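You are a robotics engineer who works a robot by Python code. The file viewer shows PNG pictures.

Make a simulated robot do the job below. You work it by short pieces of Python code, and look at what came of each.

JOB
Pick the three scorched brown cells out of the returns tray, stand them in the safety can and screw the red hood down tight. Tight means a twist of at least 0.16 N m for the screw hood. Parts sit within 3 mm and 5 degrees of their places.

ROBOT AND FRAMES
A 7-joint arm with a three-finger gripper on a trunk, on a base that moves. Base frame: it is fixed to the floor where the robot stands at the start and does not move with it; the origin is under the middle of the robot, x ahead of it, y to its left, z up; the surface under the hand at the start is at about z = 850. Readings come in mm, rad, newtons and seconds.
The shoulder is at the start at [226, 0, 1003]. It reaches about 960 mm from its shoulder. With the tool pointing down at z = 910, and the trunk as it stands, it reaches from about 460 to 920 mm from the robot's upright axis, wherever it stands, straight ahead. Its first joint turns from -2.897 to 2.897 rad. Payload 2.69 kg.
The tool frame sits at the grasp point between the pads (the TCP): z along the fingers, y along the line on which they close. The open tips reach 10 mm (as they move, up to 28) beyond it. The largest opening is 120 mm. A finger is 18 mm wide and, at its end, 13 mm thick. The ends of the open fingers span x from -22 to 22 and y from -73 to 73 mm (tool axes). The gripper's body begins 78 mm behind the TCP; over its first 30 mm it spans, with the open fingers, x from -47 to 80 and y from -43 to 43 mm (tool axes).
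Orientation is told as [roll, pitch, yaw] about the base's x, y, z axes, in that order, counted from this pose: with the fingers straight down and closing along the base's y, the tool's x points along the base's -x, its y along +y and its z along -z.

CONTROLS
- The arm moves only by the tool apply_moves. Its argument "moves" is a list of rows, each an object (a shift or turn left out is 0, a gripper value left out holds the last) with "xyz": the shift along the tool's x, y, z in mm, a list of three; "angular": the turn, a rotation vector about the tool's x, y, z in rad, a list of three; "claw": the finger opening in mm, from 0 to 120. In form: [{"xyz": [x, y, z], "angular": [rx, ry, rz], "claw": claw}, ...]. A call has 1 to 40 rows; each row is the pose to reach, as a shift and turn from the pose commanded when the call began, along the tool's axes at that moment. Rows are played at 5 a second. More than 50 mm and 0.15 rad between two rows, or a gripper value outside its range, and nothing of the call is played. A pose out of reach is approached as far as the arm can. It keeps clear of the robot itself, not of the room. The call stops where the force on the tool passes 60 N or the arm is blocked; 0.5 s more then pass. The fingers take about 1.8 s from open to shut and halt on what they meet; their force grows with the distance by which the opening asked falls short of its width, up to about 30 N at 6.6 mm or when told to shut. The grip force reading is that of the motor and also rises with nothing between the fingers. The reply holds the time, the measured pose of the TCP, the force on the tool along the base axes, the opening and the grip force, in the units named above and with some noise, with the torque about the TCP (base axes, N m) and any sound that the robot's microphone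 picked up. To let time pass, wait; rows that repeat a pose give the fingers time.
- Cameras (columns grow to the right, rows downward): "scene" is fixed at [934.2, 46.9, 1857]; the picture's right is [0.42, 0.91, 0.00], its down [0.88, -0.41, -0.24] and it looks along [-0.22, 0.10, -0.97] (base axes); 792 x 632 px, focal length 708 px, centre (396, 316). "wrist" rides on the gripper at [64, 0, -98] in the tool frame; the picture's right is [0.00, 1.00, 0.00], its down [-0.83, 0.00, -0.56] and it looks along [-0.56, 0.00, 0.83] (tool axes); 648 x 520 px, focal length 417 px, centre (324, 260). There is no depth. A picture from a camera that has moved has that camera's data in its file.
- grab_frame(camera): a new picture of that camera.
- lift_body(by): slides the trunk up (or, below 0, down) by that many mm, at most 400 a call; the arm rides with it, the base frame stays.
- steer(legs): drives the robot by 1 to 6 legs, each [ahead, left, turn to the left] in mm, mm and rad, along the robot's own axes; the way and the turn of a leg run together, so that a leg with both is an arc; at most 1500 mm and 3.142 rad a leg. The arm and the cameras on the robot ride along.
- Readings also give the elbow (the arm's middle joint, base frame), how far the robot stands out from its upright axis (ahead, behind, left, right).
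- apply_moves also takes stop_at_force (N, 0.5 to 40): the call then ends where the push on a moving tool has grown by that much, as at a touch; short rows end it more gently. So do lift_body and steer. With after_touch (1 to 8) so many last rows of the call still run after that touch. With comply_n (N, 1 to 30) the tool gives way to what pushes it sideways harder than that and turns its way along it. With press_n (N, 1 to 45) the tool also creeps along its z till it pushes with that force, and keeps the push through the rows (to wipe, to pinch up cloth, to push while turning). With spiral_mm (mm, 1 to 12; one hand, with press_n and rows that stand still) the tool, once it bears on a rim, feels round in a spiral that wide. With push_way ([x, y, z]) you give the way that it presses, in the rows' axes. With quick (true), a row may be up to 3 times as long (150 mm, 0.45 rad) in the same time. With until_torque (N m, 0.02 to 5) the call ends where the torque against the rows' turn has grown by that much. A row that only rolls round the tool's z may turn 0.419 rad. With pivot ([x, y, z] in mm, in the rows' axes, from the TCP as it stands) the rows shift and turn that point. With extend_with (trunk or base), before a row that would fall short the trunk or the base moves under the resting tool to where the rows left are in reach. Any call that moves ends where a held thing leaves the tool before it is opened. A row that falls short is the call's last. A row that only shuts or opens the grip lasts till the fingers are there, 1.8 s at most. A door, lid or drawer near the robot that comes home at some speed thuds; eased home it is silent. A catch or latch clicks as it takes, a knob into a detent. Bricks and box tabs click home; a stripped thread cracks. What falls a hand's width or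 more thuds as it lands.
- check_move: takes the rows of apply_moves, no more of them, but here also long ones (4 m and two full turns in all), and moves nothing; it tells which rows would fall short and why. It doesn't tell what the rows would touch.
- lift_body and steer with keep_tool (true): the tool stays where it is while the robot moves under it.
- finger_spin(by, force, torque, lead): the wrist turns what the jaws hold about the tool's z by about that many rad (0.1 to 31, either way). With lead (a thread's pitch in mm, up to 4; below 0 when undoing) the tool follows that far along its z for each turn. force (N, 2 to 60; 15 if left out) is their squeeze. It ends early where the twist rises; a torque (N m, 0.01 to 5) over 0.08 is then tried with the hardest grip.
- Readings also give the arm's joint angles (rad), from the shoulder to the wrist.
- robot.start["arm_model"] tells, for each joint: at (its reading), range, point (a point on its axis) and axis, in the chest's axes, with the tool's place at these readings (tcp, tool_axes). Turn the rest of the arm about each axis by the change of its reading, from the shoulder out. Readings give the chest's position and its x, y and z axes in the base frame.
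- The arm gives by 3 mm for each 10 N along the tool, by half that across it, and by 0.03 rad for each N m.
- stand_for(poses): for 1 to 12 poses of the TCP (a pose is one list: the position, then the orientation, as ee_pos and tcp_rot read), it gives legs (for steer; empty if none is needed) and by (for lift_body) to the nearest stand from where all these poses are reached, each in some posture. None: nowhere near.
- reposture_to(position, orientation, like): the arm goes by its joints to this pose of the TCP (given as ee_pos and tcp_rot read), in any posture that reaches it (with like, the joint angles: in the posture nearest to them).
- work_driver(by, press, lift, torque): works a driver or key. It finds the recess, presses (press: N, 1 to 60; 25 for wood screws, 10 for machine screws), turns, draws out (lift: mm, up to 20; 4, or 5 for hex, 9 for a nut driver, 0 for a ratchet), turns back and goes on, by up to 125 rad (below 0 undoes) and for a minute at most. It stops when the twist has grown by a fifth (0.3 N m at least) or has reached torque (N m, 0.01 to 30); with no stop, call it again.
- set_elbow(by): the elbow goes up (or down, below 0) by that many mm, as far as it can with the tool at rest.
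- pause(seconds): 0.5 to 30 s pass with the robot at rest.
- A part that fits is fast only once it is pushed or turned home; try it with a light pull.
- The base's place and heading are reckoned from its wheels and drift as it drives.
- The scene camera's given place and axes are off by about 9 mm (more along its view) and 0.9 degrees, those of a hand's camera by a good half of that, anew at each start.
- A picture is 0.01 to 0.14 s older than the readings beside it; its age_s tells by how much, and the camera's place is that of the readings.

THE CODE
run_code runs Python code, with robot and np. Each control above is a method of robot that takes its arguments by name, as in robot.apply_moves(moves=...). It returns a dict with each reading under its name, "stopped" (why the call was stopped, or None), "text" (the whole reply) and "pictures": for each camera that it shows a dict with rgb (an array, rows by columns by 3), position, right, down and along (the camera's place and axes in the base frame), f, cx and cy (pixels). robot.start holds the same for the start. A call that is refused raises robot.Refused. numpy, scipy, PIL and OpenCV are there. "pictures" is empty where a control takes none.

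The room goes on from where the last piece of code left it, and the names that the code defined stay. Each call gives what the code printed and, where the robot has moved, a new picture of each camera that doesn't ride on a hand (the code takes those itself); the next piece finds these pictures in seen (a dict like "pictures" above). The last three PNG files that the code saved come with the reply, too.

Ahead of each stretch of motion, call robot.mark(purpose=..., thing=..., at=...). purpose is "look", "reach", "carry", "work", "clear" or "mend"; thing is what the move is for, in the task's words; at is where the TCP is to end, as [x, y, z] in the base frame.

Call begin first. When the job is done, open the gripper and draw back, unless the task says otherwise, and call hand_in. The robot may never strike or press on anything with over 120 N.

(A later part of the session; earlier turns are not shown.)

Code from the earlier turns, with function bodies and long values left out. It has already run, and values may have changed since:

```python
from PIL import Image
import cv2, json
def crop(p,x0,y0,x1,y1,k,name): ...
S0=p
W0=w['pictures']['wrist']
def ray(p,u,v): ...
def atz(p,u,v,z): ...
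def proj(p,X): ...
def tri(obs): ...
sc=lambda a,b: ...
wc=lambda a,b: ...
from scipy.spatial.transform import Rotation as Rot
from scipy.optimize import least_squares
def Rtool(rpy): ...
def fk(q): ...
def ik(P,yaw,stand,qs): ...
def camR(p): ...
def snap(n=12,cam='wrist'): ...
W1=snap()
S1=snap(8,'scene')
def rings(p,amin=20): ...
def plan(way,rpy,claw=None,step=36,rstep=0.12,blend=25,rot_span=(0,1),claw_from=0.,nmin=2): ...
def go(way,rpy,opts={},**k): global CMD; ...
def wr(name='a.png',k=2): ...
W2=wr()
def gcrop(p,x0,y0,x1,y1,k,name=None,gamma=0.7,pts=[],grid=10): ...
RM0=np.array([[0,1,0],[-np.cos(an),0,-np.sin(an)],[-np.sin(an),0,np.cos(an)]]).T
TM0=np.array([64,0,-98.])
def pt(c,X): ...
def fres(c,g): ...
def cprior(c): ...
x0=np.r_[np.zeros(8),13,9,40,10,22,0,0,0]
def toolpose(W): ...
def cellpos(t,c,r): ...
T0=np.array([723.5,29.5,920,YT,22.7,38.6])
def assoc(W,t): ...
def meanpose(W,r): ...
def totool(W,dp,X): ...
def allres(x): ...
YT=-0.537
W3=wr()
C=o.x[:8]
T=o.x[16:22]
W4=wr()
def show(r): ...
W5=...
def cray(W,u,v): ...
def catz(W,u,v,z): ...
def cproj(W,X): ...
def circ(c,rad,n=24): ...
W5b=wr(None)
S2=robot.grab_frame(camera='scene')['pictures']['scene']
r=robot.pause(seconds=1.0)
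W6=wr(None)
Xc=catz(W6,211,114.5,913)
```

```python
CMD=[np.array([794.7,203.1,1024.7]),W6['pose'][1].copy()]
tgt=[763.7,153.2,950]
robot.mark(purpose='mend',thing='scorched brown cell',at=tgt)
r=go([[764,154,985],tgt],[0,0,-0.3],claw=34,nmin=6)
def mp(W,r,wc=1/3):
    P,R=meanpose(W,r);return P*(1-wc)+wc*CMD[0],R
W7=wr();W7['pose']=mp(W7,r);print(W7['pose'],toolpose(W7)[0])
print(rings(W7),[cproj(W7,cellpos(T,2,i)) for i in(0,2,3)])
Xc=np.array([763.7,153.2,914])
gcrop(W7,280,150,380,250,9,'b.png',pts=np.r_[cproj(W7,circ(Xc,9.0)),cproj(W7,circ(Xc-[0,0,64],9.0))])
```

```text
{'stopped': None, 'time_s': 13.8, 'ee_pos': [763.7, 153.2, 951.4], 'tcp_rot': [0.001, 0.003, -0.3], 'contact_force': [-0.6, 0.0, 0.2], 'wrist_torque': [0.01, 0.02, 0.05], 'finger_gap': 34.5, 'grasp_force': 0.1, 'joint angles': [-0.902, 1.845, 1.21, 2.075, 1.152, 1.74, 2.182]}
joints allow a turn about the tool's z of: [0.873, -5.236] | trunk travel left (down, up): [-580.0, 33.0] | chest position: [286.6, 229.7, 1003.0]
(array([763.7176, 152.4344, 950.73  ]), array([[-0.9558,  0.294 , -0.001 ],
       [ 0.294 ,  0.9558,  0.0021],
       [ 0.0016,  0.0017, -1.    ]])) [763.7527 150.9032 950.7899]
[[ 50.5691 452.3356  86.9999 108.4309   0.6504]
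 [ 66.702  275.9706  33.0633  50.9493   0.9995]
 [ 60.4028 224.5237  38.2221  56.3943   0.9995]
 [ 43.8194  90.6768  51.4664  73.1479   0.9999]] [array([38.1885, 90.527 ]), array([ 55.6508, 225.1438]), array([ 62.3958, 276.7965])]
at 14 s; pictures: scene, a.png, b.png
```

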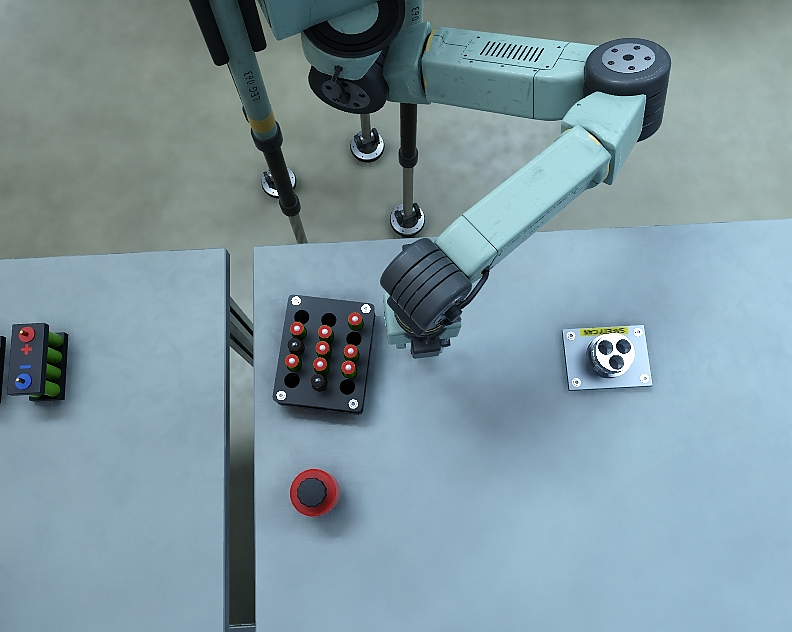

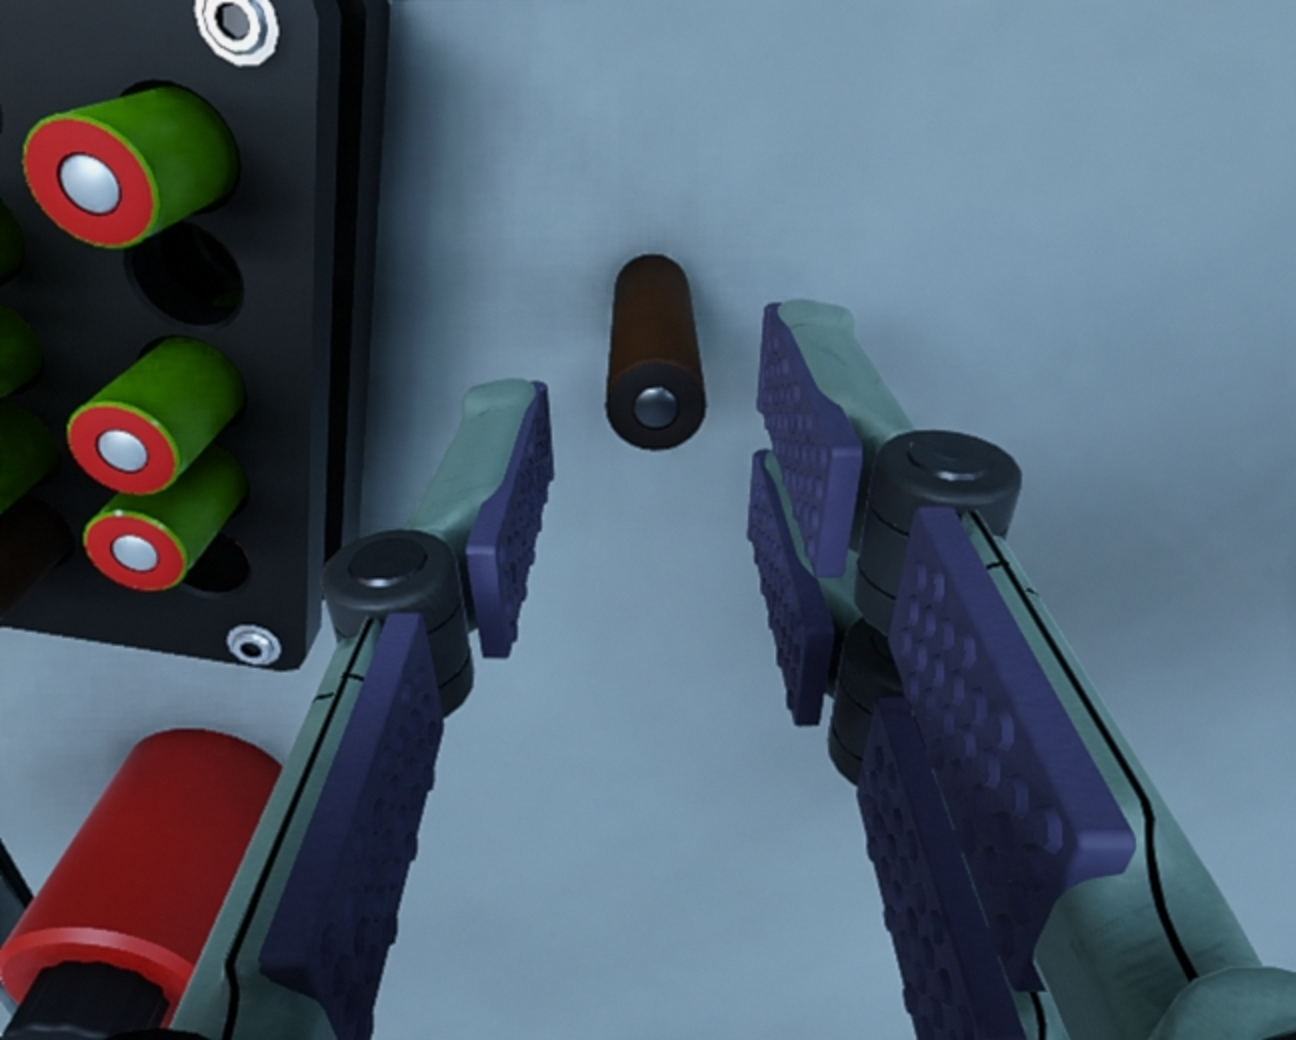

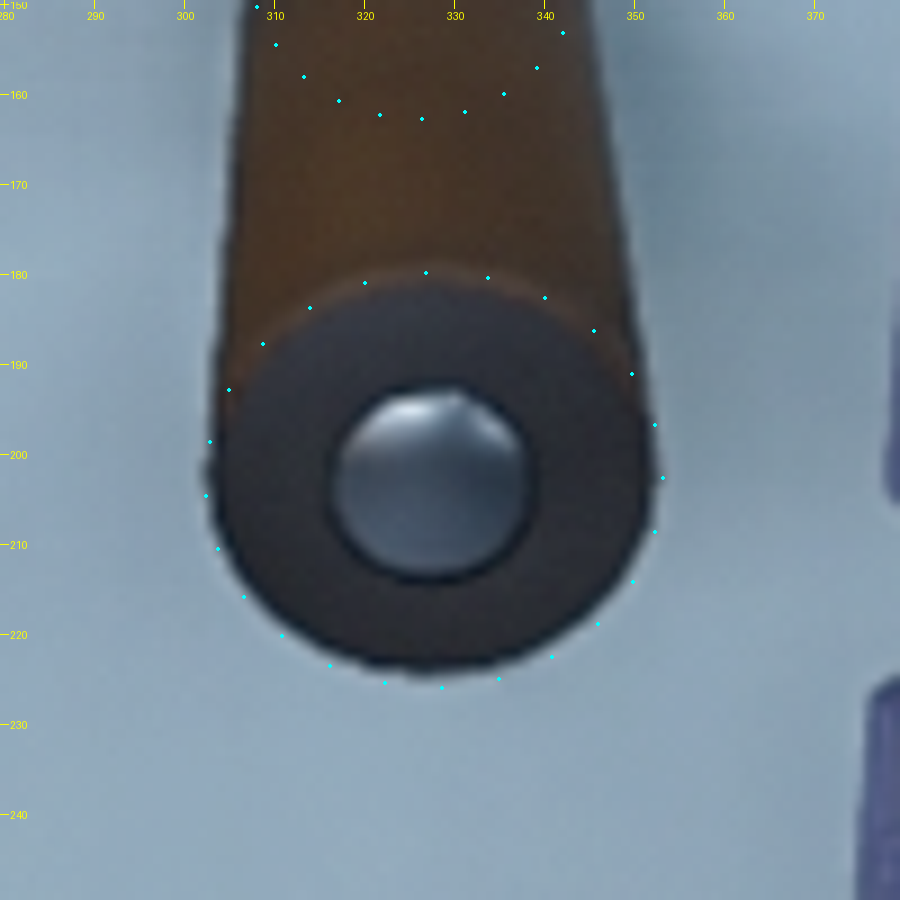

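```python
for W in(W4,W6,W7): W['obs']=assoc(W,T0);W['loose']=[(2,0),(2,2)]
W4['obs']=[x for x in W4['obs'] if x[0] not in W4['loose']]
views=[W0,W1,W2,W3,W4,W6,W7]
def allres(x):
    c,g,t=x[:8],x[8:16],x[16:22];res=fres(c,g)+cprior(c);res[50]*=.2;res[51]*=.2
    for i,W in enumerate(views):
        dp=x[22+6*i:28+6*i]
        res+=list(dp/(np.array([4,4,.7,.0015,.0015,.006]) if i==0 else np.array([.65,.65,.65,.0015,.0015,.002])))
        for gg,uv in W['obs']: res+=list((pt(c,totool(W,dp,cellpos(t,*gg)))-uv)/(1. if gg in W.get('loose',[]) else .2))
    return np.array(res)
o=least_squares(allres,np.r_[x0,T0,np.zeros(6*len(views))],x_scale='jac');sd=np.sqrt(np.diag(np.linalg.inv(o.jac.T@o.jac)))
print(o.x[:22],sd[:22],o.x[22:].reshape(-1,6),sep='\n')
C=o.x[:8];T=o.x[16:22]
def tz(u,v,z):
    n=(np.array([u,v])-[323.5,259.5])/(416.9*(1+C[6]));n=n/(1+C[7]*(n@n))
    d=RM0@Rot.from_rotvec(C[3:6]).as_matrix()@np.r_[n,1];o=TM0+C[:3];return o+d*(z-o[2])/d[2]
for z in(35,37,39): print(tz(327.3,178.7,z),tz(327.3,224.6,z),tz(302.5,202,z),tz(352.5,202,z))
for z in(99,101,103): print(tz(325.5,127,z))
```

```text
[  1.8035  -1.2022   0.6192   0.0005   0.0015   0.0059   0.0014  -0.0061
  12.9767   8.8063  45.8451   9.7826  28.2742   0.0226   1.5253   1.9834
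 720.2271  31.0779 921.9174  -0.5374  22.4337  38.1394]
[0.4248 0.1713 0.7162 0.0019 0.0013 0.0008 0.0033 0.0034 0.0717 0.0543
 0.1881 0.5915 0.6109 0.1234 0.1915 0.1188 0.4029 0.4457 0.8895 0.0015
 0.0863 0.1471]
[[ 1.7955 -0.6658 -0.1118  0.0004  0.0002  0.0023]
 [-0.3989  0.5714  0.4224 -0.0001 -0.0003 -0.0008]
 [ 0.197   0.9604 -0.3518 -0.0007 -0.0002 -0.001 ]
 [ 0.0104 -0.34   -0.0811  0.0004  0.0007  0.0016]
 [ 0.3942 -0.493  -0.5173  0.0002  0.0004 -0.0007]
 [-0.1049 -0.4261  0.3413  0.0005 -0.0001  0.    ]
 [-0.1452 -0.255   0.2828  0.0002 -0.0001  0.0002]]
[10.3608  0.4558 35.    ] [-7.2809  0.4722 35.    ] [ 1.7552 -8.1911 35.    ] [ 1.6453  9.2638 35.    ]
[ 9.5232  0.4809 37.    ] [-8.385   0.4975 37.    ] [ 0.7876 -8.2967 37.    ] [ 0.676   9.4219 37.    ]
[ 8.6856  0.5059 39.    ] [-9.4892  0.5228 39.    ] [-0.1801 -8.4023 39.    ] [-0.2933  9.58   39.    ]
[ 9.2677  0.3936 99.    ]
[  8.6919   0.4098 101.    ]
[  8.1161   0.4261 103.    ]
at 14 s; pictures: none, as the robot has not moved
```

```python
tgt=[763.8,153.2,915]
robot.mark(purpose='mend',thing='scorched brown cell',at=tgt)
r=go([tgt],[0,0,-0.3],nmin=4,claw=26)
r=robot.apply_moves(moves=[{'claw':0}]);show(r)
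W8=wr(None);W8['pose']=mp(W8,r)
tgt=[763.8,153.2,945]
robot.mark(purpose='carry',thing='scorched brown cell',at=tgt)
r=go([tgt],[0,0,-0.3],nmin=4)
W9=wr(None);W9['pose']=mp(W9,r)
def side(ims,name):
    im=Image.new('RGB',(sum(i.width for i in ims),ims[0].height));x=0
    for i in ims: im.paste(i,(x,0));x+=i.width
    im.save(name)
side([gcrop(W,265,115,395,315,5,gamma=.5) for W in(W8,W9)],'a.png')
```

```text
{'stopped': None, 'time_s': 14.9, 'ee_pos': [764.7, 152.5, 915.7], 'tcp_rot': [0.001, 0.003, -0.3], 'contact_force': [1.3, 0.9, -0.1], 'wrist_torque': [0.01, 0.05, -0.02], 'finger_gap': 26.3, 'grasp_force': 0.1, 'joint angles': [-0.906, 1.801, 1.274, 2.122, 1.216, 1.696, 2.168]}
joints allow a turn about the tool's z of: [0.873, -5.236] | trunk travel left (down, up): [-580.0, 33.0] | chest position: [286.7, 229.6, 1002.9]
{'stopped': None, 'time_s': 15.9, 'ee_pos': [764.8, 153.5, 916.1], 'tcp_rot': [0.001, 0.003, -0.3], 'contact_force': [0.8, -0.7, -0.8], 'wrist_torque': [0.0, -0.02, 0.0], 'finger_gap': 17.6, 'grasp_force': 29.9, 'joint angles': [-0.909, 1.801, 1.274, 2.121, 1.218, 1.696, 2.169]}
mean force: [-0.07, 0.17, -0.08] | joints allow a turn about the tool's z of: [0.873, -5.236] | trunk travel left (down, up): [-580.0, 33.0] | chest position: [286.6, 229.6, 1002.9]
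{'stopped': None, 'time_s': 17.1, 'ee_pos': [764.7, 151.1, 946.1], 'tcp_rot': [0.001, 0.003, -0.3], 'contact_force': [-0.3, 0.0, -1.3], 'wrist_torque': [-0.03, 0.0, 0.01], 'finger_gap': 17.2, 'grasp_force': 29.8, 'joint angles': [-0.906, 1.848, 1.222, 2.08, 1.155, 1.726, 2.183]}
joints allow a turn about the tool's z of: [0.873, -5.236] | trunk travel left (down, up): [-580.0, 33.0] | chest position: [286.6, 229.6, 1002.7]
at 17 s; pictures: scene, a.png
```

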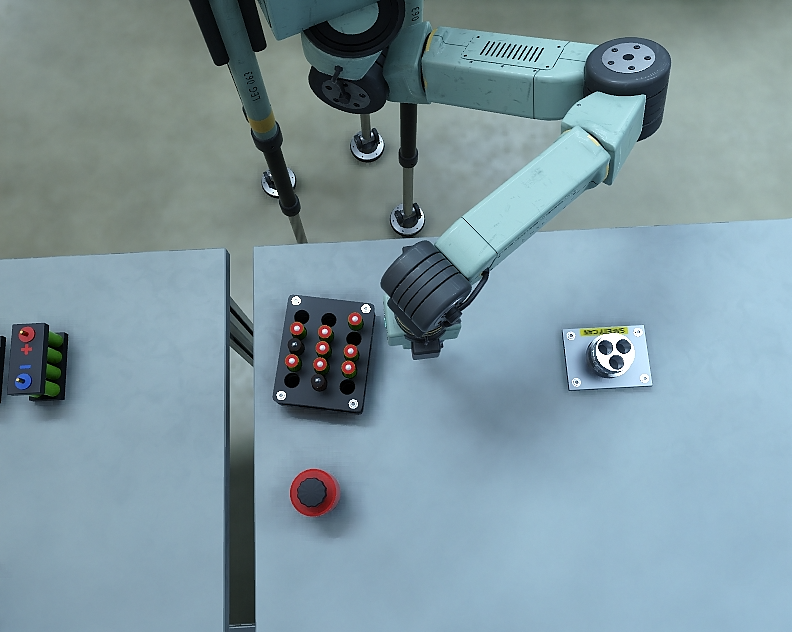

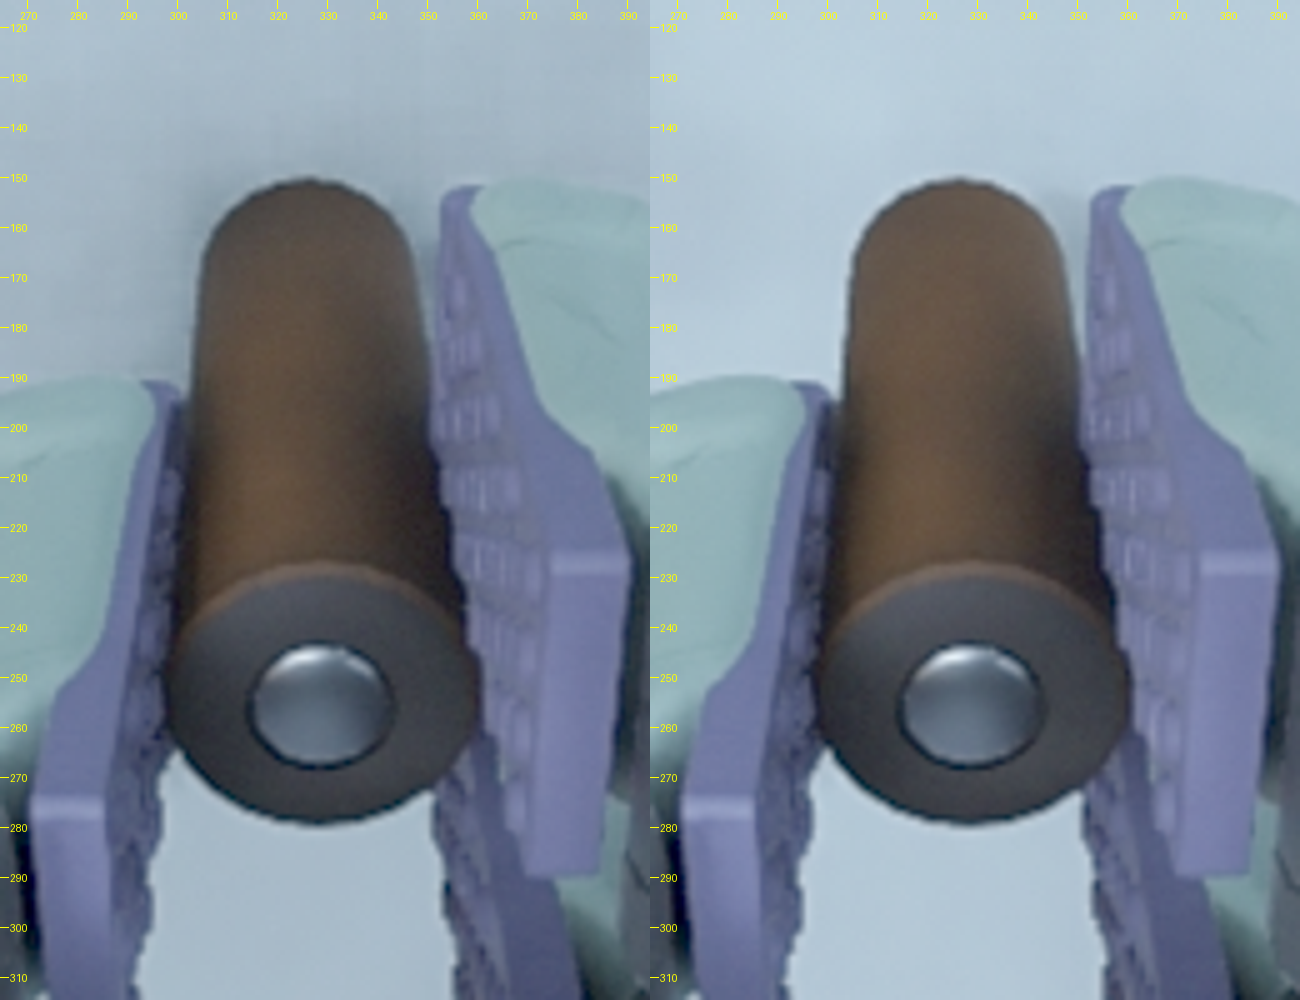

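```python
print(catz(W6,607.3,74.3,858),catz(W6,570.3,181.7,858))
print(atz(S0,550+169/8-.5,310+205/8-.5,858),atz(S0,550+213/8-.5,310+579/8-.5,858))
tgt=[902,387.5,1000]
way=[[790,200,1005],tgt]
robot.mark(purpose='carry',thing='scorched brown cell',at=tgt)
r=go(way,[0,0,-0.1],step=30,blend=60)
W10=wr();W10['pose']=mp(W10,r);print(W10['pose'])
gcrop(W10,250,40,410,290,5,'b.png',gamma=.7)
```

```text
[834.5779 364.77   858.    ] [897.6518 340.6653 858.    ]
[838.4396 369.7629 858.    ] [901.7261 344.411  858.    ]
{'stopped': None, 'time_s': 20.4, 'ee_pos': [902.9, 387.7, 1001.8], 'tcp_rot': [-0.001, 0.0, -0.104], 'contact_force': [-0.1, -0.2, -0.6], 'wrist_torque': [-0.03, 0.02, 0.03], 'finger_gap': 17.2, 'grasp_force': 30.0, 'joint angles': [-1.065, 1.883, 1.3, 1.44, 1.283, 1.868, 2.78]}
joints allow a turn about the tool's z of: [0.175, -5.76] | trunk travel left (down, up): [-580.0, 33.0] | chest position: [286.6, 229.7, 1002.5]
(array([ 902.2499,  386.8173, 1001.2714]), array([[-0.9949,  0.1013,  0.0008],
       [ 0.1013,  0.9949, -0.0011],
       [-0.0009, -0.0011, -1.    ]]))
at 20 s; pictures: scene, a.png, b.png
```

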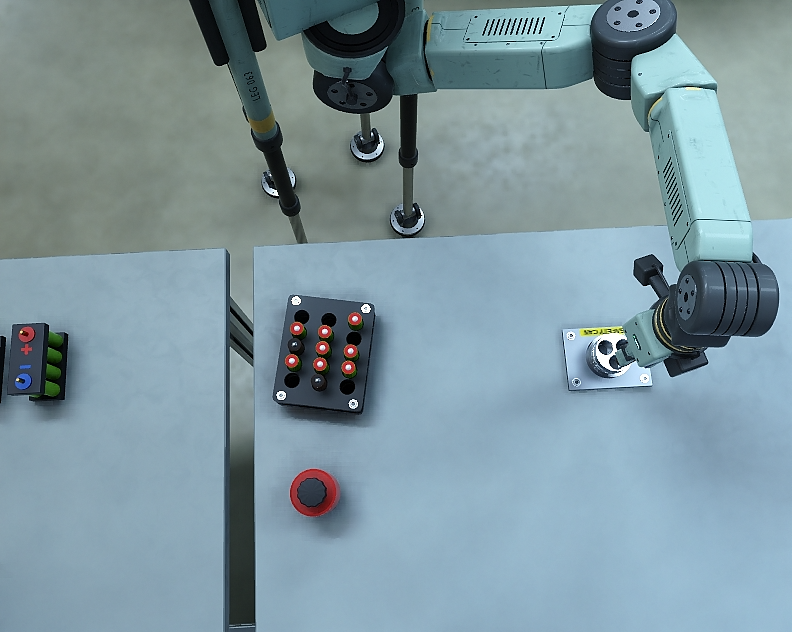

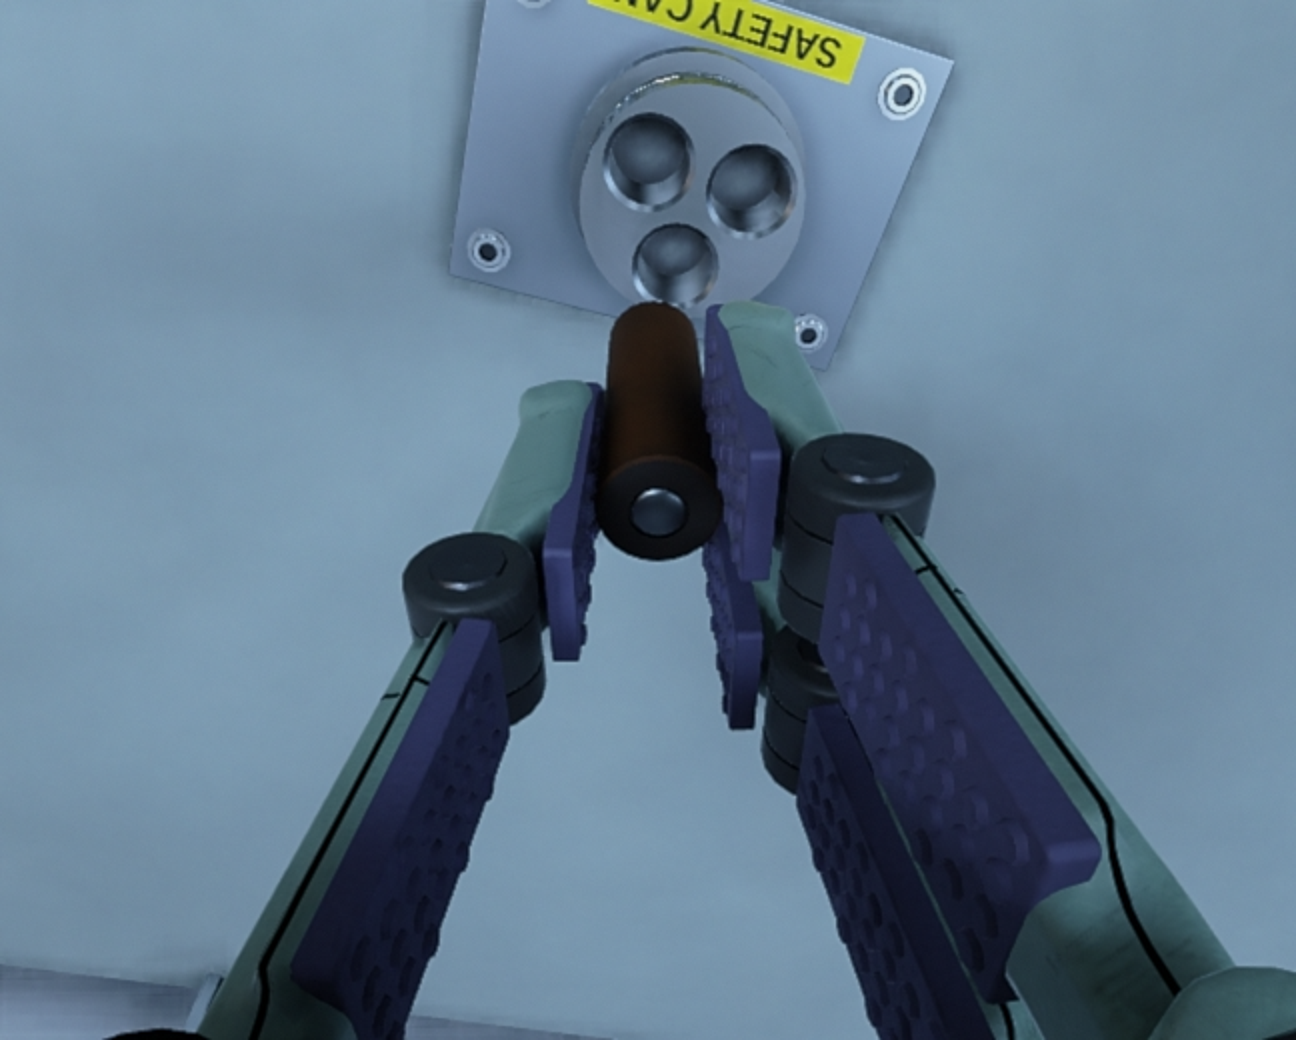

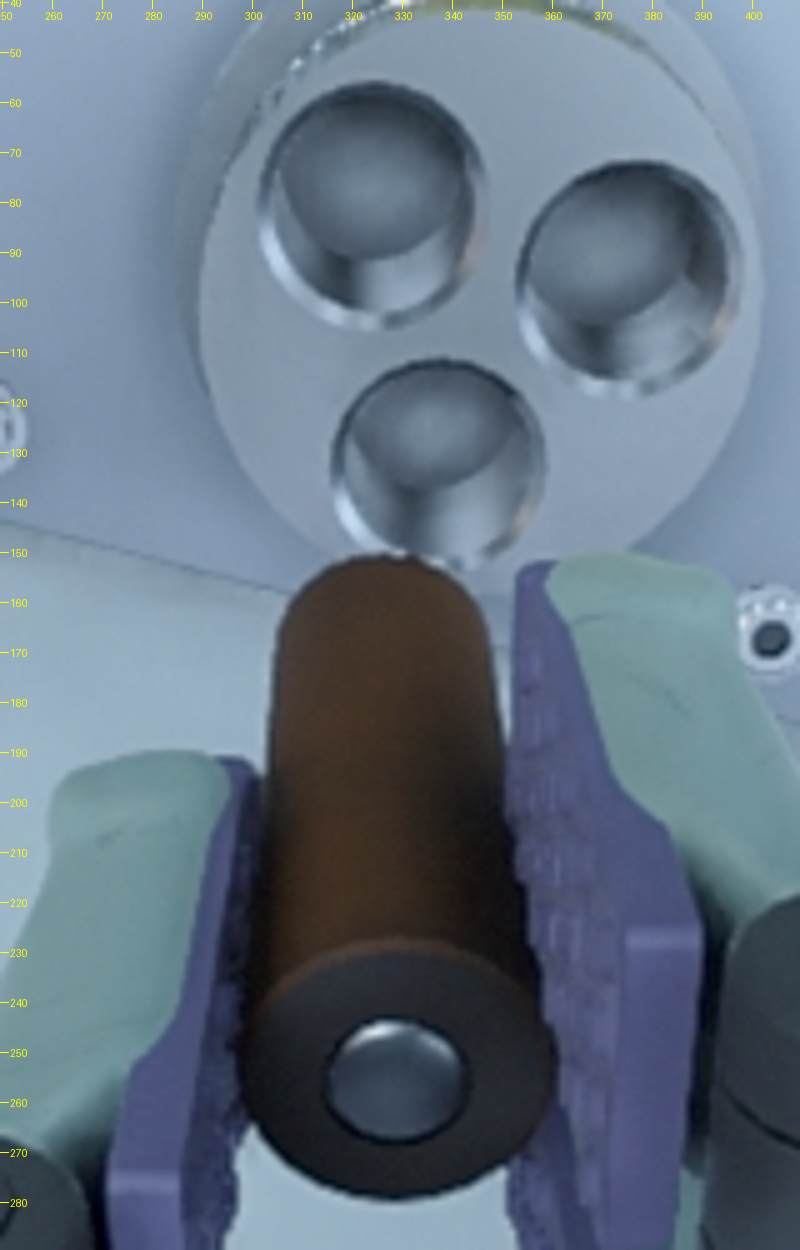

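```python
def blob(p,u,v,rad,thr,dark=True,k=8):
    g=np.asarray(p['rgb'],float).mean(2);x0,y0=int(u-rad),int(v-rad)
    g=cv2.resize(g[y0:y0+2*rad+1,x0:x0+2*rad+1],None,fx=k,fy=k,interpolation=cv2.INTER_CUBIC)
    m=((g<thr) if dark else (g>thr)).astype(np.uint8)
    cs,_=cv2.findContours(m,cv2.RETR_EXTERNAL,cv2.CHAIN_APPROX_NONE)
    c=max(cs,key=lambda c:cv2.pointPolygonTest(c,((u-x0+.5)*k,(v-y0+.5)*k),True))
    (x,y),(a,b),t=cv2.fitEllipse(c);return np.array([x0+(x+.5)/k-.5,y0+(y+.5)/k-.5,a/k,b/k])
Sh=[blob(S1,u,v,10,170) for u,v in[(605,347),(623,346),(616,362)]];print(Sh)
Ss=[blob(S1,u,v,7,232,False) for u,v in[(570.6,335),(576,382),(637.5,331.5),(644,378)]];print(Ss)
w10s={1:blob(W10,243.5,125,7,70),2:blob(W10,451,46.5,8,110),3:blob(W10,404,167,6,70)};print(w10s)
w6s={0:(607.3,74.3),1:(570.3,181.7)}
w10s={1:(243.8,124.5),2:(450.5,46.3),3:(403.5,166)}
w10h=[(324,80.8),(375.3,95.7),(337.2,133)]
Sobs=assoc(S1,np.array([717.5,37.5,920,-.552,22.5,38.3]))
def sproj(e,X):
    R=camR(S1)@Rot.from_rotvec(e[3:]).as_matrix();Y=(np.atleast_2d(X)-(S1['position']+e[:3]))@R
    return np.squeeze(np.array([395.5,315.5])+S1['f']*Y[:,:2]/Y[:,2:])
def holes(k): return [k[:3]+k[3]*np.array([np.cos(k[4]+a),np.sin(k[4]+a),0]) for a in(4*np.pi/3,2*np.pi/3,0)]
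def canres(x):
    e,k,sz,sx,d6,d10=x[:6],x[6:11],x[11],x[12:20].reshape(4,2),x[20:26],x[26:32]
    res=list(e/np.array([9,9,14,.015,.015,.015]))+list(np.r_[d6,d10]/np.tile([.5,.5,.5,.0015,.0015,.002],2))+[(sz-857)/3]
    for g,uv in Sobs: res+=list((sproj(e,cellpos(T,*g))-uv)/.2)
    for i in range(4):
        X=np.r_[sx[i],sz];res+=list((sproj(e,X)-Ss[i][:2])/.3)
        if i in w10s: res+=list((pt(C,totool(W10,d10,X))-w10s[i])/.7)
        if i in w6s: res+=list((pt(C,totool(W6,d6,X))-w6s[i])/1.)
    for i,X in enumerate(holes(k)):
        res+=list((sproj(e,X)-Sh[i][:2])/.25)+list((pt(C,totool(W10,d10,X))-w10h[i])/.4)
    return np.array(res)
o2=least_squares(canres,np.r_[np.zeros(6),884,393,900,14.5,-.38,857,834,365,897,341,870,455,935,430,np.zeros(12)],x_scale='jac')
print(o2.x,np.sqrt(np.diag(np.linalg.inv(o2.jac.T@o2.jac)))[6:12],o2.fun.round(1),sep='\n')
K=o2.x[6:11];E=o2.x[:6];H=holes(K);print(H,o2.x[12:20].reshape(4,2).mean(0))
print('h3 in tool',totool(W10,o2.x[26:32],H[2]),'cell bottom front',tz(326.3,150,66),'top',tz(328.7,226.7,2.5),tz(328.7,279.5,2.5))
gcrop(W10,270,15,420,165,7,'b.png',pts=np.vstack([cproj(W10,circ(h,10.4)) for h in H]+[cproj(W10,circ(h-[0,0,30],9.5)) for h in H]+[cproj(W10,circ(K[:3],26.5,40))]))
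```

```text
[array([604.9925, 346.9099,  14.2538,  15.2249]), array([622.8749, 346.0246,  14.0303,  15.3764]), array([616.0345, 361.7752,  14.255 ,  15.5166])]
[array([570.6166, 335.218 ,   7.5089,   8.2423]), array([576.1692, 381.8505,   7.6904,   8.3971]), array([637.2154, 330.1042,  10.7875,  13.3225]), array([644.0996, 377.8996,   9.0457,   9.3152])]
{1: array([243.3867, 125.7134,   7.6347,   8.7017]), 2: array([451.4074,  47.2115,   8.2643,  10.7524]), 3: array([403.8128, 167.5728,   6.553 ,   7.4457])}
[ -2.1231  -5.7899  -1.0404  -0.0022  -0.0001  -0.0119 885.7894 398.6581
 891.3045  14.4947  -0.3679 855.6862 836.484  365.3991 899.858  340.7907
 870.5933 456.6106 934.7597 432.0139   0.3678  -0.3524  -0.003    0.0003
  -0.0007   0.0014  -0.4862   0.2152   0.0304  -0.0002   0.0006  -0.0012]
[0.5044 0.505  1.2524 0.12   0.0068 1.12  ]
[-0.2 -0.6 -0.1 -0.1 -0.  -0.8  0.7 -0.7 -0.   0.2 -0.5  0.7 -1.   0.4
  0.1 -0.1  0.4 -0.6 -0.4  0.1 -0.3  0.4 -0.2  0.7  0.7 -0.1 -0.  -0.2
  0.1 -0.3 -0.  -0.1  0.2 -0.7 -0.5  0.  -0.6 -0.1  0.7 -0.4 -0.7  0.5
  0.6 -0.4  0.3  0.4  2.2  0.2 -1.6  0.1 -0.7 -0.3  0.7 -0.   0.1  0.3
  0.2  0.2 -0.3 -0.1 -0.3 -0.1  0.2 -0.3 -0. ]
[array([874.5126, 389.5515, 891.3045]), array([883.5412, 412.9775, 891.3045]), array([899.3144, 393.4455, 891.3045])] [885.4238 398.7036]
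h3 in tool [  3.1132   6.229  109.991 ] cell bottom front [ 9.6205  0.4324 66.    ] top [10.0059  0.4442  2.5   ] [-7.9022  0.4943  2.5   ]
at 20 s; pictures: b.png
```

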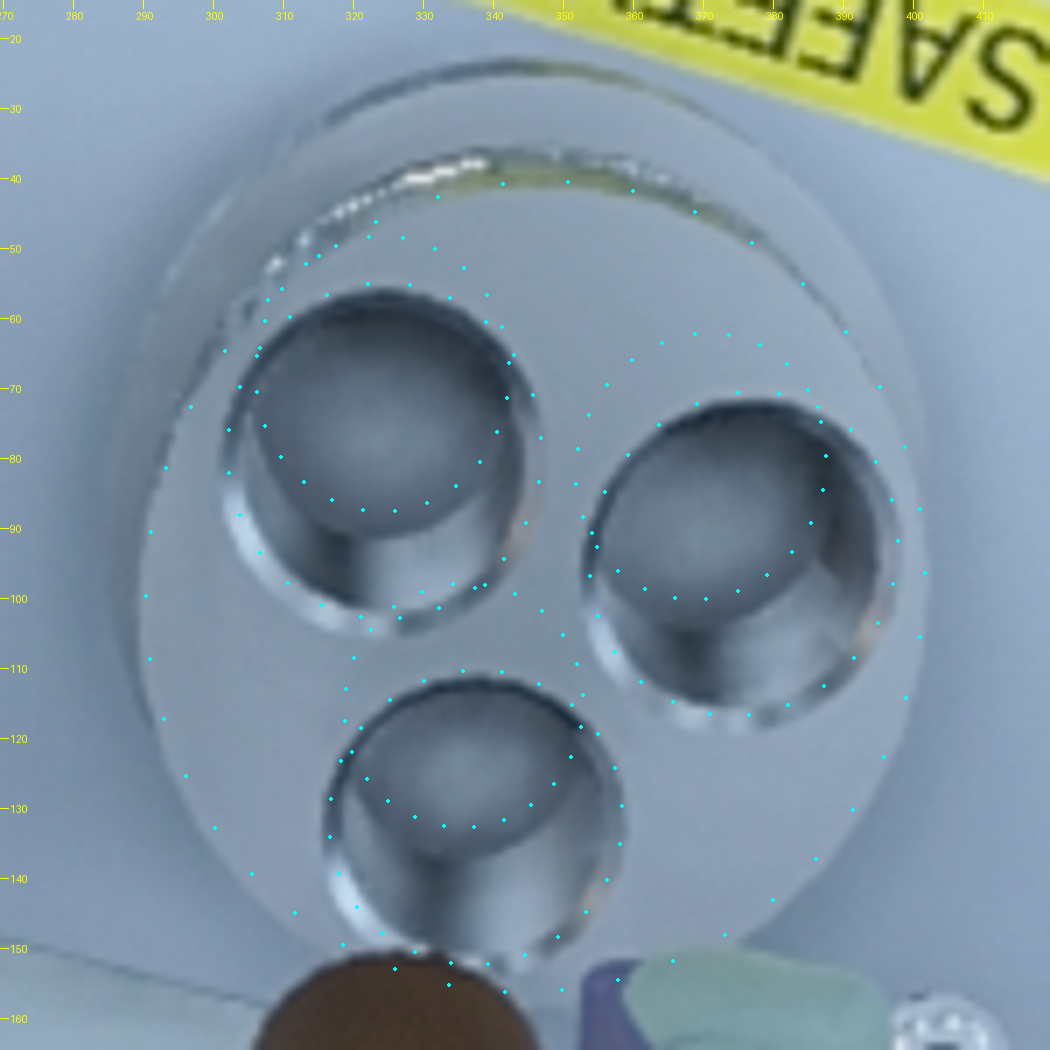

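```python
tgt=[900.1,393.5,961]
robot.mark(purpose='carry',thing='scorched brown cell',at=tgt)
r=go([tgt],[0,0,-0.1],nmin=4)
W11=wr(None);W11['pose']=mp(W11,r);print(W11['pose'])
gcrop(W11,255,45,425,215,6,'b.png',pts=np.vstack([cproj(W11,circ(h,10.7)) for h in H]+[cproj(W11,circ(K[:3],26.8,40))]))
print([cproj(W11,h) for h in H])
```

```text
{'stopped': None, 'time_s': 21.4, 'ee_pos': [901.9, 393.5, 961.6], 'tcp_rot': [-0.001, 0.0, -0.104], 'contact_force': [0.0, -0.7, -0.1], 'wrist_torque': [-0.02, 0.01, 0.03], 'finger_gap': 17.2, 'grasp_force': 30.2, 'joint angles': [-1.093, 1.827, 1.337, 1.504, 1.323, 1.815, 2.772]}
joints allow a turn about the tool's z of: [0.175, -5.76] | trunk travel left (down, up): [-580.0, 33.0] | chest position: [286.7, 229.7, 1002.5]
(array([901.1051, 392.6566, 961.4912]), array([[-0.9947,  0.1024, -0.0003],
       [ 0.1024,  0.9947, -0.0013],
       [ 0.0002, -0.0014, -1.    ]]))
[array([310.284 , 104.8131]), array([371.8545, 121.7463]), array([326.8361, 164.7593])]
at 21 s; pictures: scene, b.png
```

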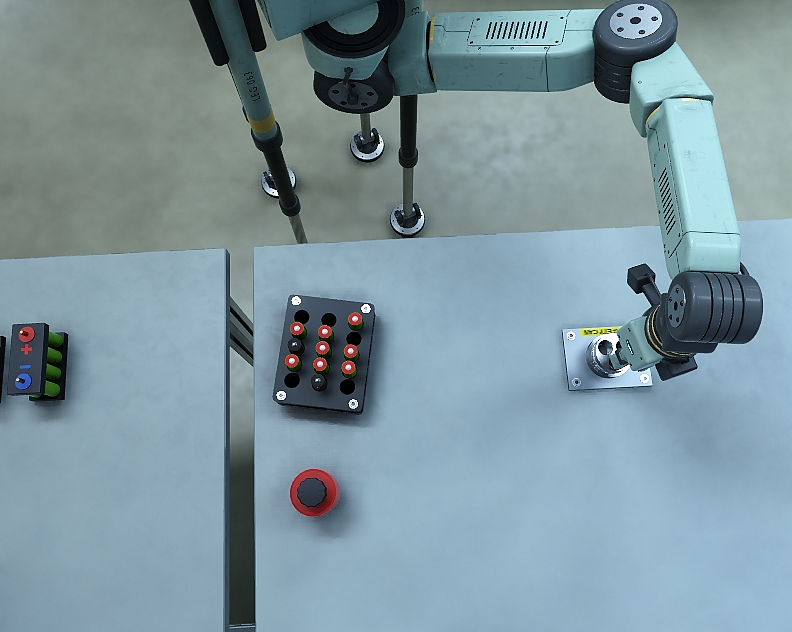

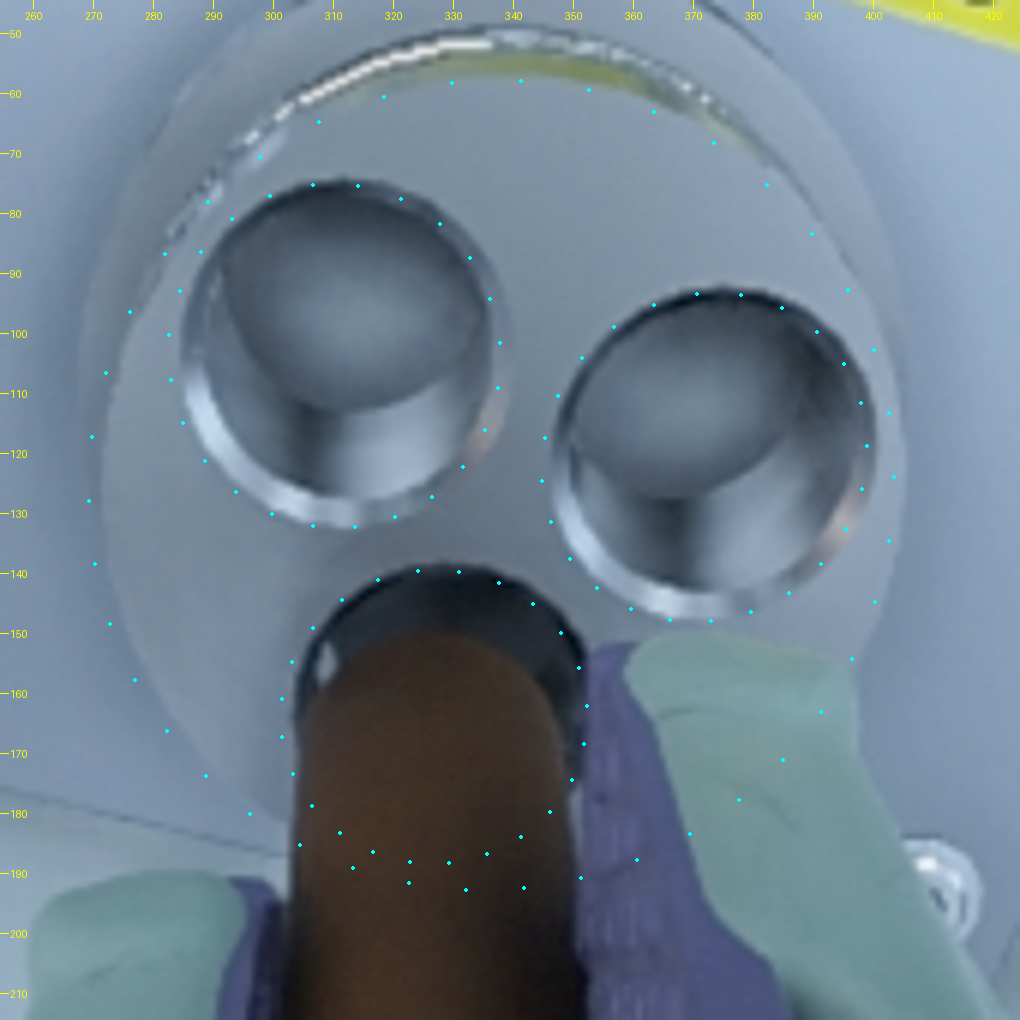

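```python
print(tz(328.7,164,70.2))
def rowsto(pts,claw=None):
    return [{'xyz':[float(x) for x in CMD[1].T@(np.array(P)-CMD[0])]} for P in pts]
def gorows(pts,**opts):
    global CMD
    r=robot.apply_moves(moves=rowsto(pts),**opts);show(r)
    CMD=[np.array(r['ee_pos'] if r['stopped'] else pts[-1],float),CMD[1]]
    return r
xy=[898.9,394.4]
robot.mark(purpose='carry',thing='scorched brown cell',at=xy+[932])
r=gorows([xy+[z] for z in(959,956,952,947,942,938,935.5,933.5,932,930.5,929)],stop_at_force=4)
W12=wr(None);W12['pose']=mp(W12,r);print(W12['pose'])
gcrop(W12,245,55,425,305,4.5,'b.png')
```

```text
[ 2.1699  1.4769 70.2   ]
{'stopped': "stopped in row 10: the force on the tool changed by as much as was asked; the commanded pose now lies on the row's line, as far along as the tool got", 'time_s': 23.9, 'ee_pos': [899.2, 393.5, 936.1], 'tcp_rot': [-0.001, 0.0, -0.104], 'contact_force': [-0.2, 0.1, 0.6], 'wrist_torque': [0.02, 0.0, 0.0], 'finger_gap': 17.2, 'grasp_force': 29.9, 'joint angles': [-1.108, 1.792, 1.361, 1.545, 1.349, 1.782, 2.759]}
joints allow a turn about the tool's z of: [0.175, -5.76] | trunk travel left (down, up): [-580.0, 34.0] | chest position: [286.6, 229.6, 1002.5] | stopped in row 10: the force on the tool changed by as much as was asked; the commanded pose now lies on the row's line, as far along as the tool got
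(array([899.406 , 393.3971, 935.8515]), array([[-0.9948,  0.1015, -0.0004],
       [ 0.1015,  0.9948, -0.0003],
       [ 0.0004, -0.0003, -1.    ]]))
at 24 s; pictures: scene, b.png
```

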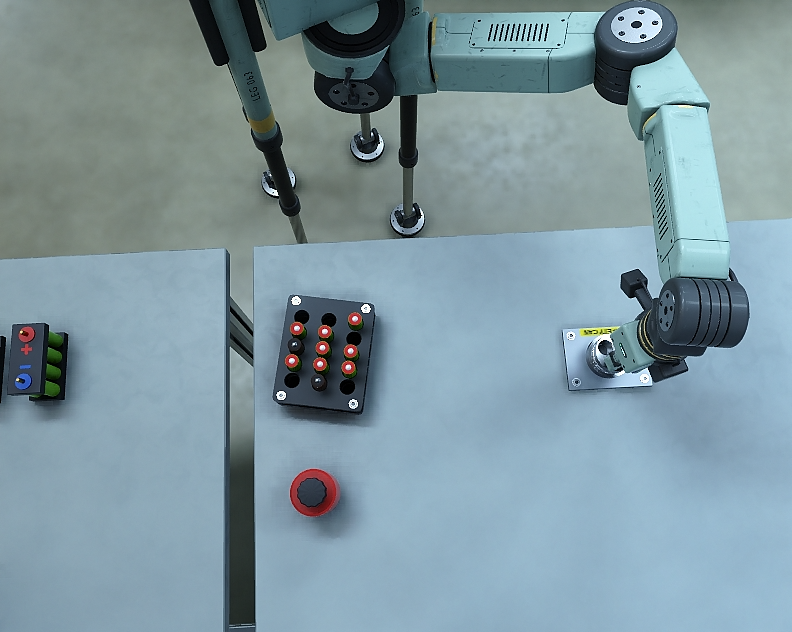

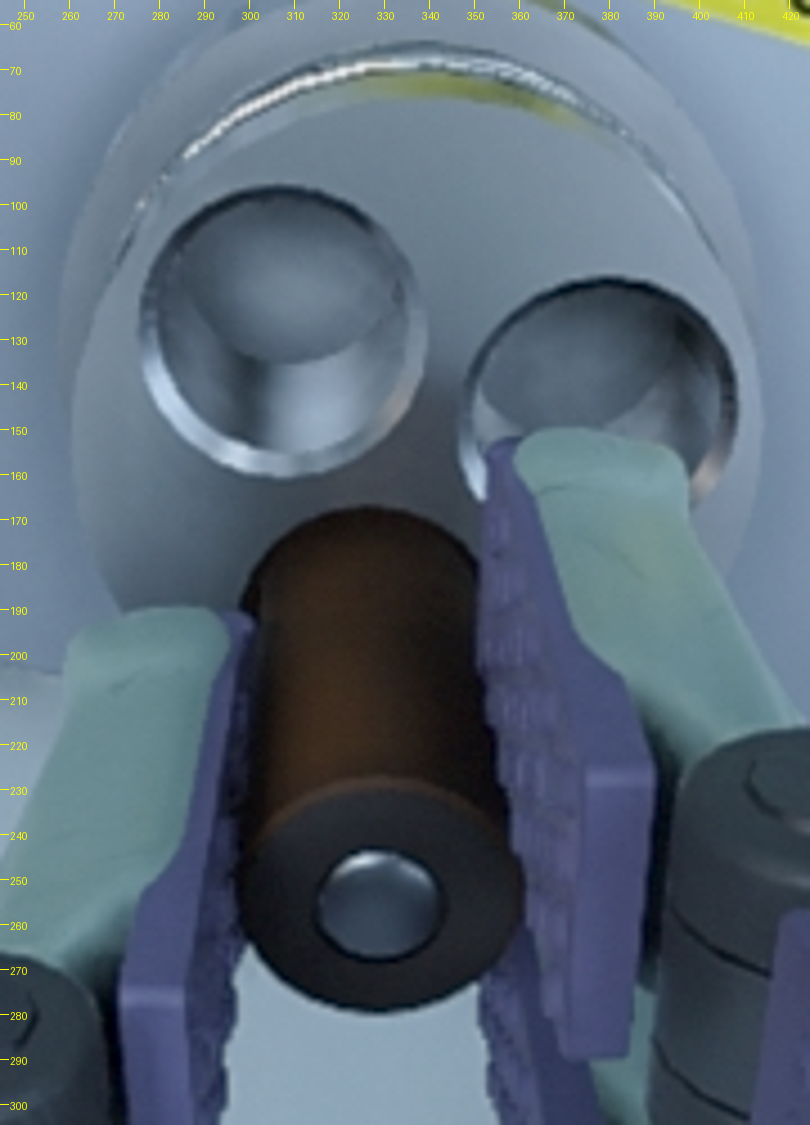

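```python
print('bore',tz(306,155.5,45.5),[tz(309,135,z) for z in(64,67,70)])
CMD=[np.array([898.9,394.4,935.3]),CMD[1]]
robot.mark(purpose='clear',thing='scorched brown cell',at=[898.9,394.4,935.3])
r=robot.apply_moves(moves=[{'claw':24}]);show(r)
W13=wr(None);W13['pose']=mp(W13,r)
B1=cellpos(T,0,2);tgt=[B1[0]+.1,B1[1]-.4,956]
robot.mark(purpose='reach',thing='scorched brown cell',at=[float(x) for x in tgt])
r=go([[898.9,394.4,1000],[tgt[0]+8,tgt[1]+16,990],tgt],[0,0,YT],step=40,blend=[22,35],rot_span=(.15,.9))
W14=wr();W14['pose']=mp(W14,r);W14['obs']=assoc(W14,T0);W14['loose']=[(2,0),(2,2)];views.append(W14)
def refit():
    global o,C,T
    o=least_squares(allres,np.r_[x0,T0,np.zeros(6*len(views))],x_scale='jac');C=o.x[:8];T=o.x[16:22];print(C,T,o.x[-6:])
refit();print(totool(W14,o.x[-6:],cellpos(T,0,2)),pt(C,totool(W14,o.x[-6:],cellpos(T,0,2))))
side([gcrop(W,265,115,395,315,5,gamma=.5) for W in(W13,W14)],'b.png')
```

```text
bore [14.7248 -6.9351 45.5   ] [array([16.2994, -6.2915, 64.    ]), array([15.3792, -6.3862, 67.    ]), array([14.4589, -6.4808, 70.    ])]
{'stopped': None, 'time_s': 24.4, 'ee_pos': [899.2, 393.4, 936.1], 'tcp_rot': [-0.001, 0.0, -0.104], 'contact_force': [0.2, 0.3, 0.3], 'wrist_torque': [0.0, 0.03, 0.01], 'finger_gap': 24.0, 'grasp_force': 0.0, 'joint angles': [-1.108, 1.792, 1.361, 1.546, 1.349, 1.782, 2.759]}
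mean force: [0.07, 0.13, 0.0] | joints allow a turn about the tool's z of: [0.175, -5.76] | trunk travel left (down, up): [-580.0, 34.0] | chest position: [286.6, 229.6, 1002.5]
{'stopped': None, 'time_s': 28.7, 'ee_pos': [700.7, -2.3, 956.6], 'tcp_rot': [0.001, 0.0, -0.537], 'contact_force': [0.5, 0.2, -0.1], 'wrist_torque': [-0.03, 0.01, -0.05], 'finger_gap': 24.0, 'grasp_force': 0.1, 'joint angles': [-0.496, 1.962, 1.264, 2.047, 1.084, 1.648, 2.044]}
joints allow a turn about the tool's z of: [1.047, -5.061] | trunk travel left (down, up): [-580.0, 34.0] | chest position: [286.6, 229.6, 1002.4]
[ 1.7304 -1.2552  0.8152  0.0002  0.0019  0.0061  0.0004 -0.0084] [720.074   31.1746 921.9558  -0.5378  22.439   38.1499] [ 0.7133 -0.4405  0.1082 -0.0011 -0.0008 -0.0006]
[ 1.5144  0.6602 34.5958] [327.8511 202.9699]
at 29 s; pictures: scene, a.png, b.png
```

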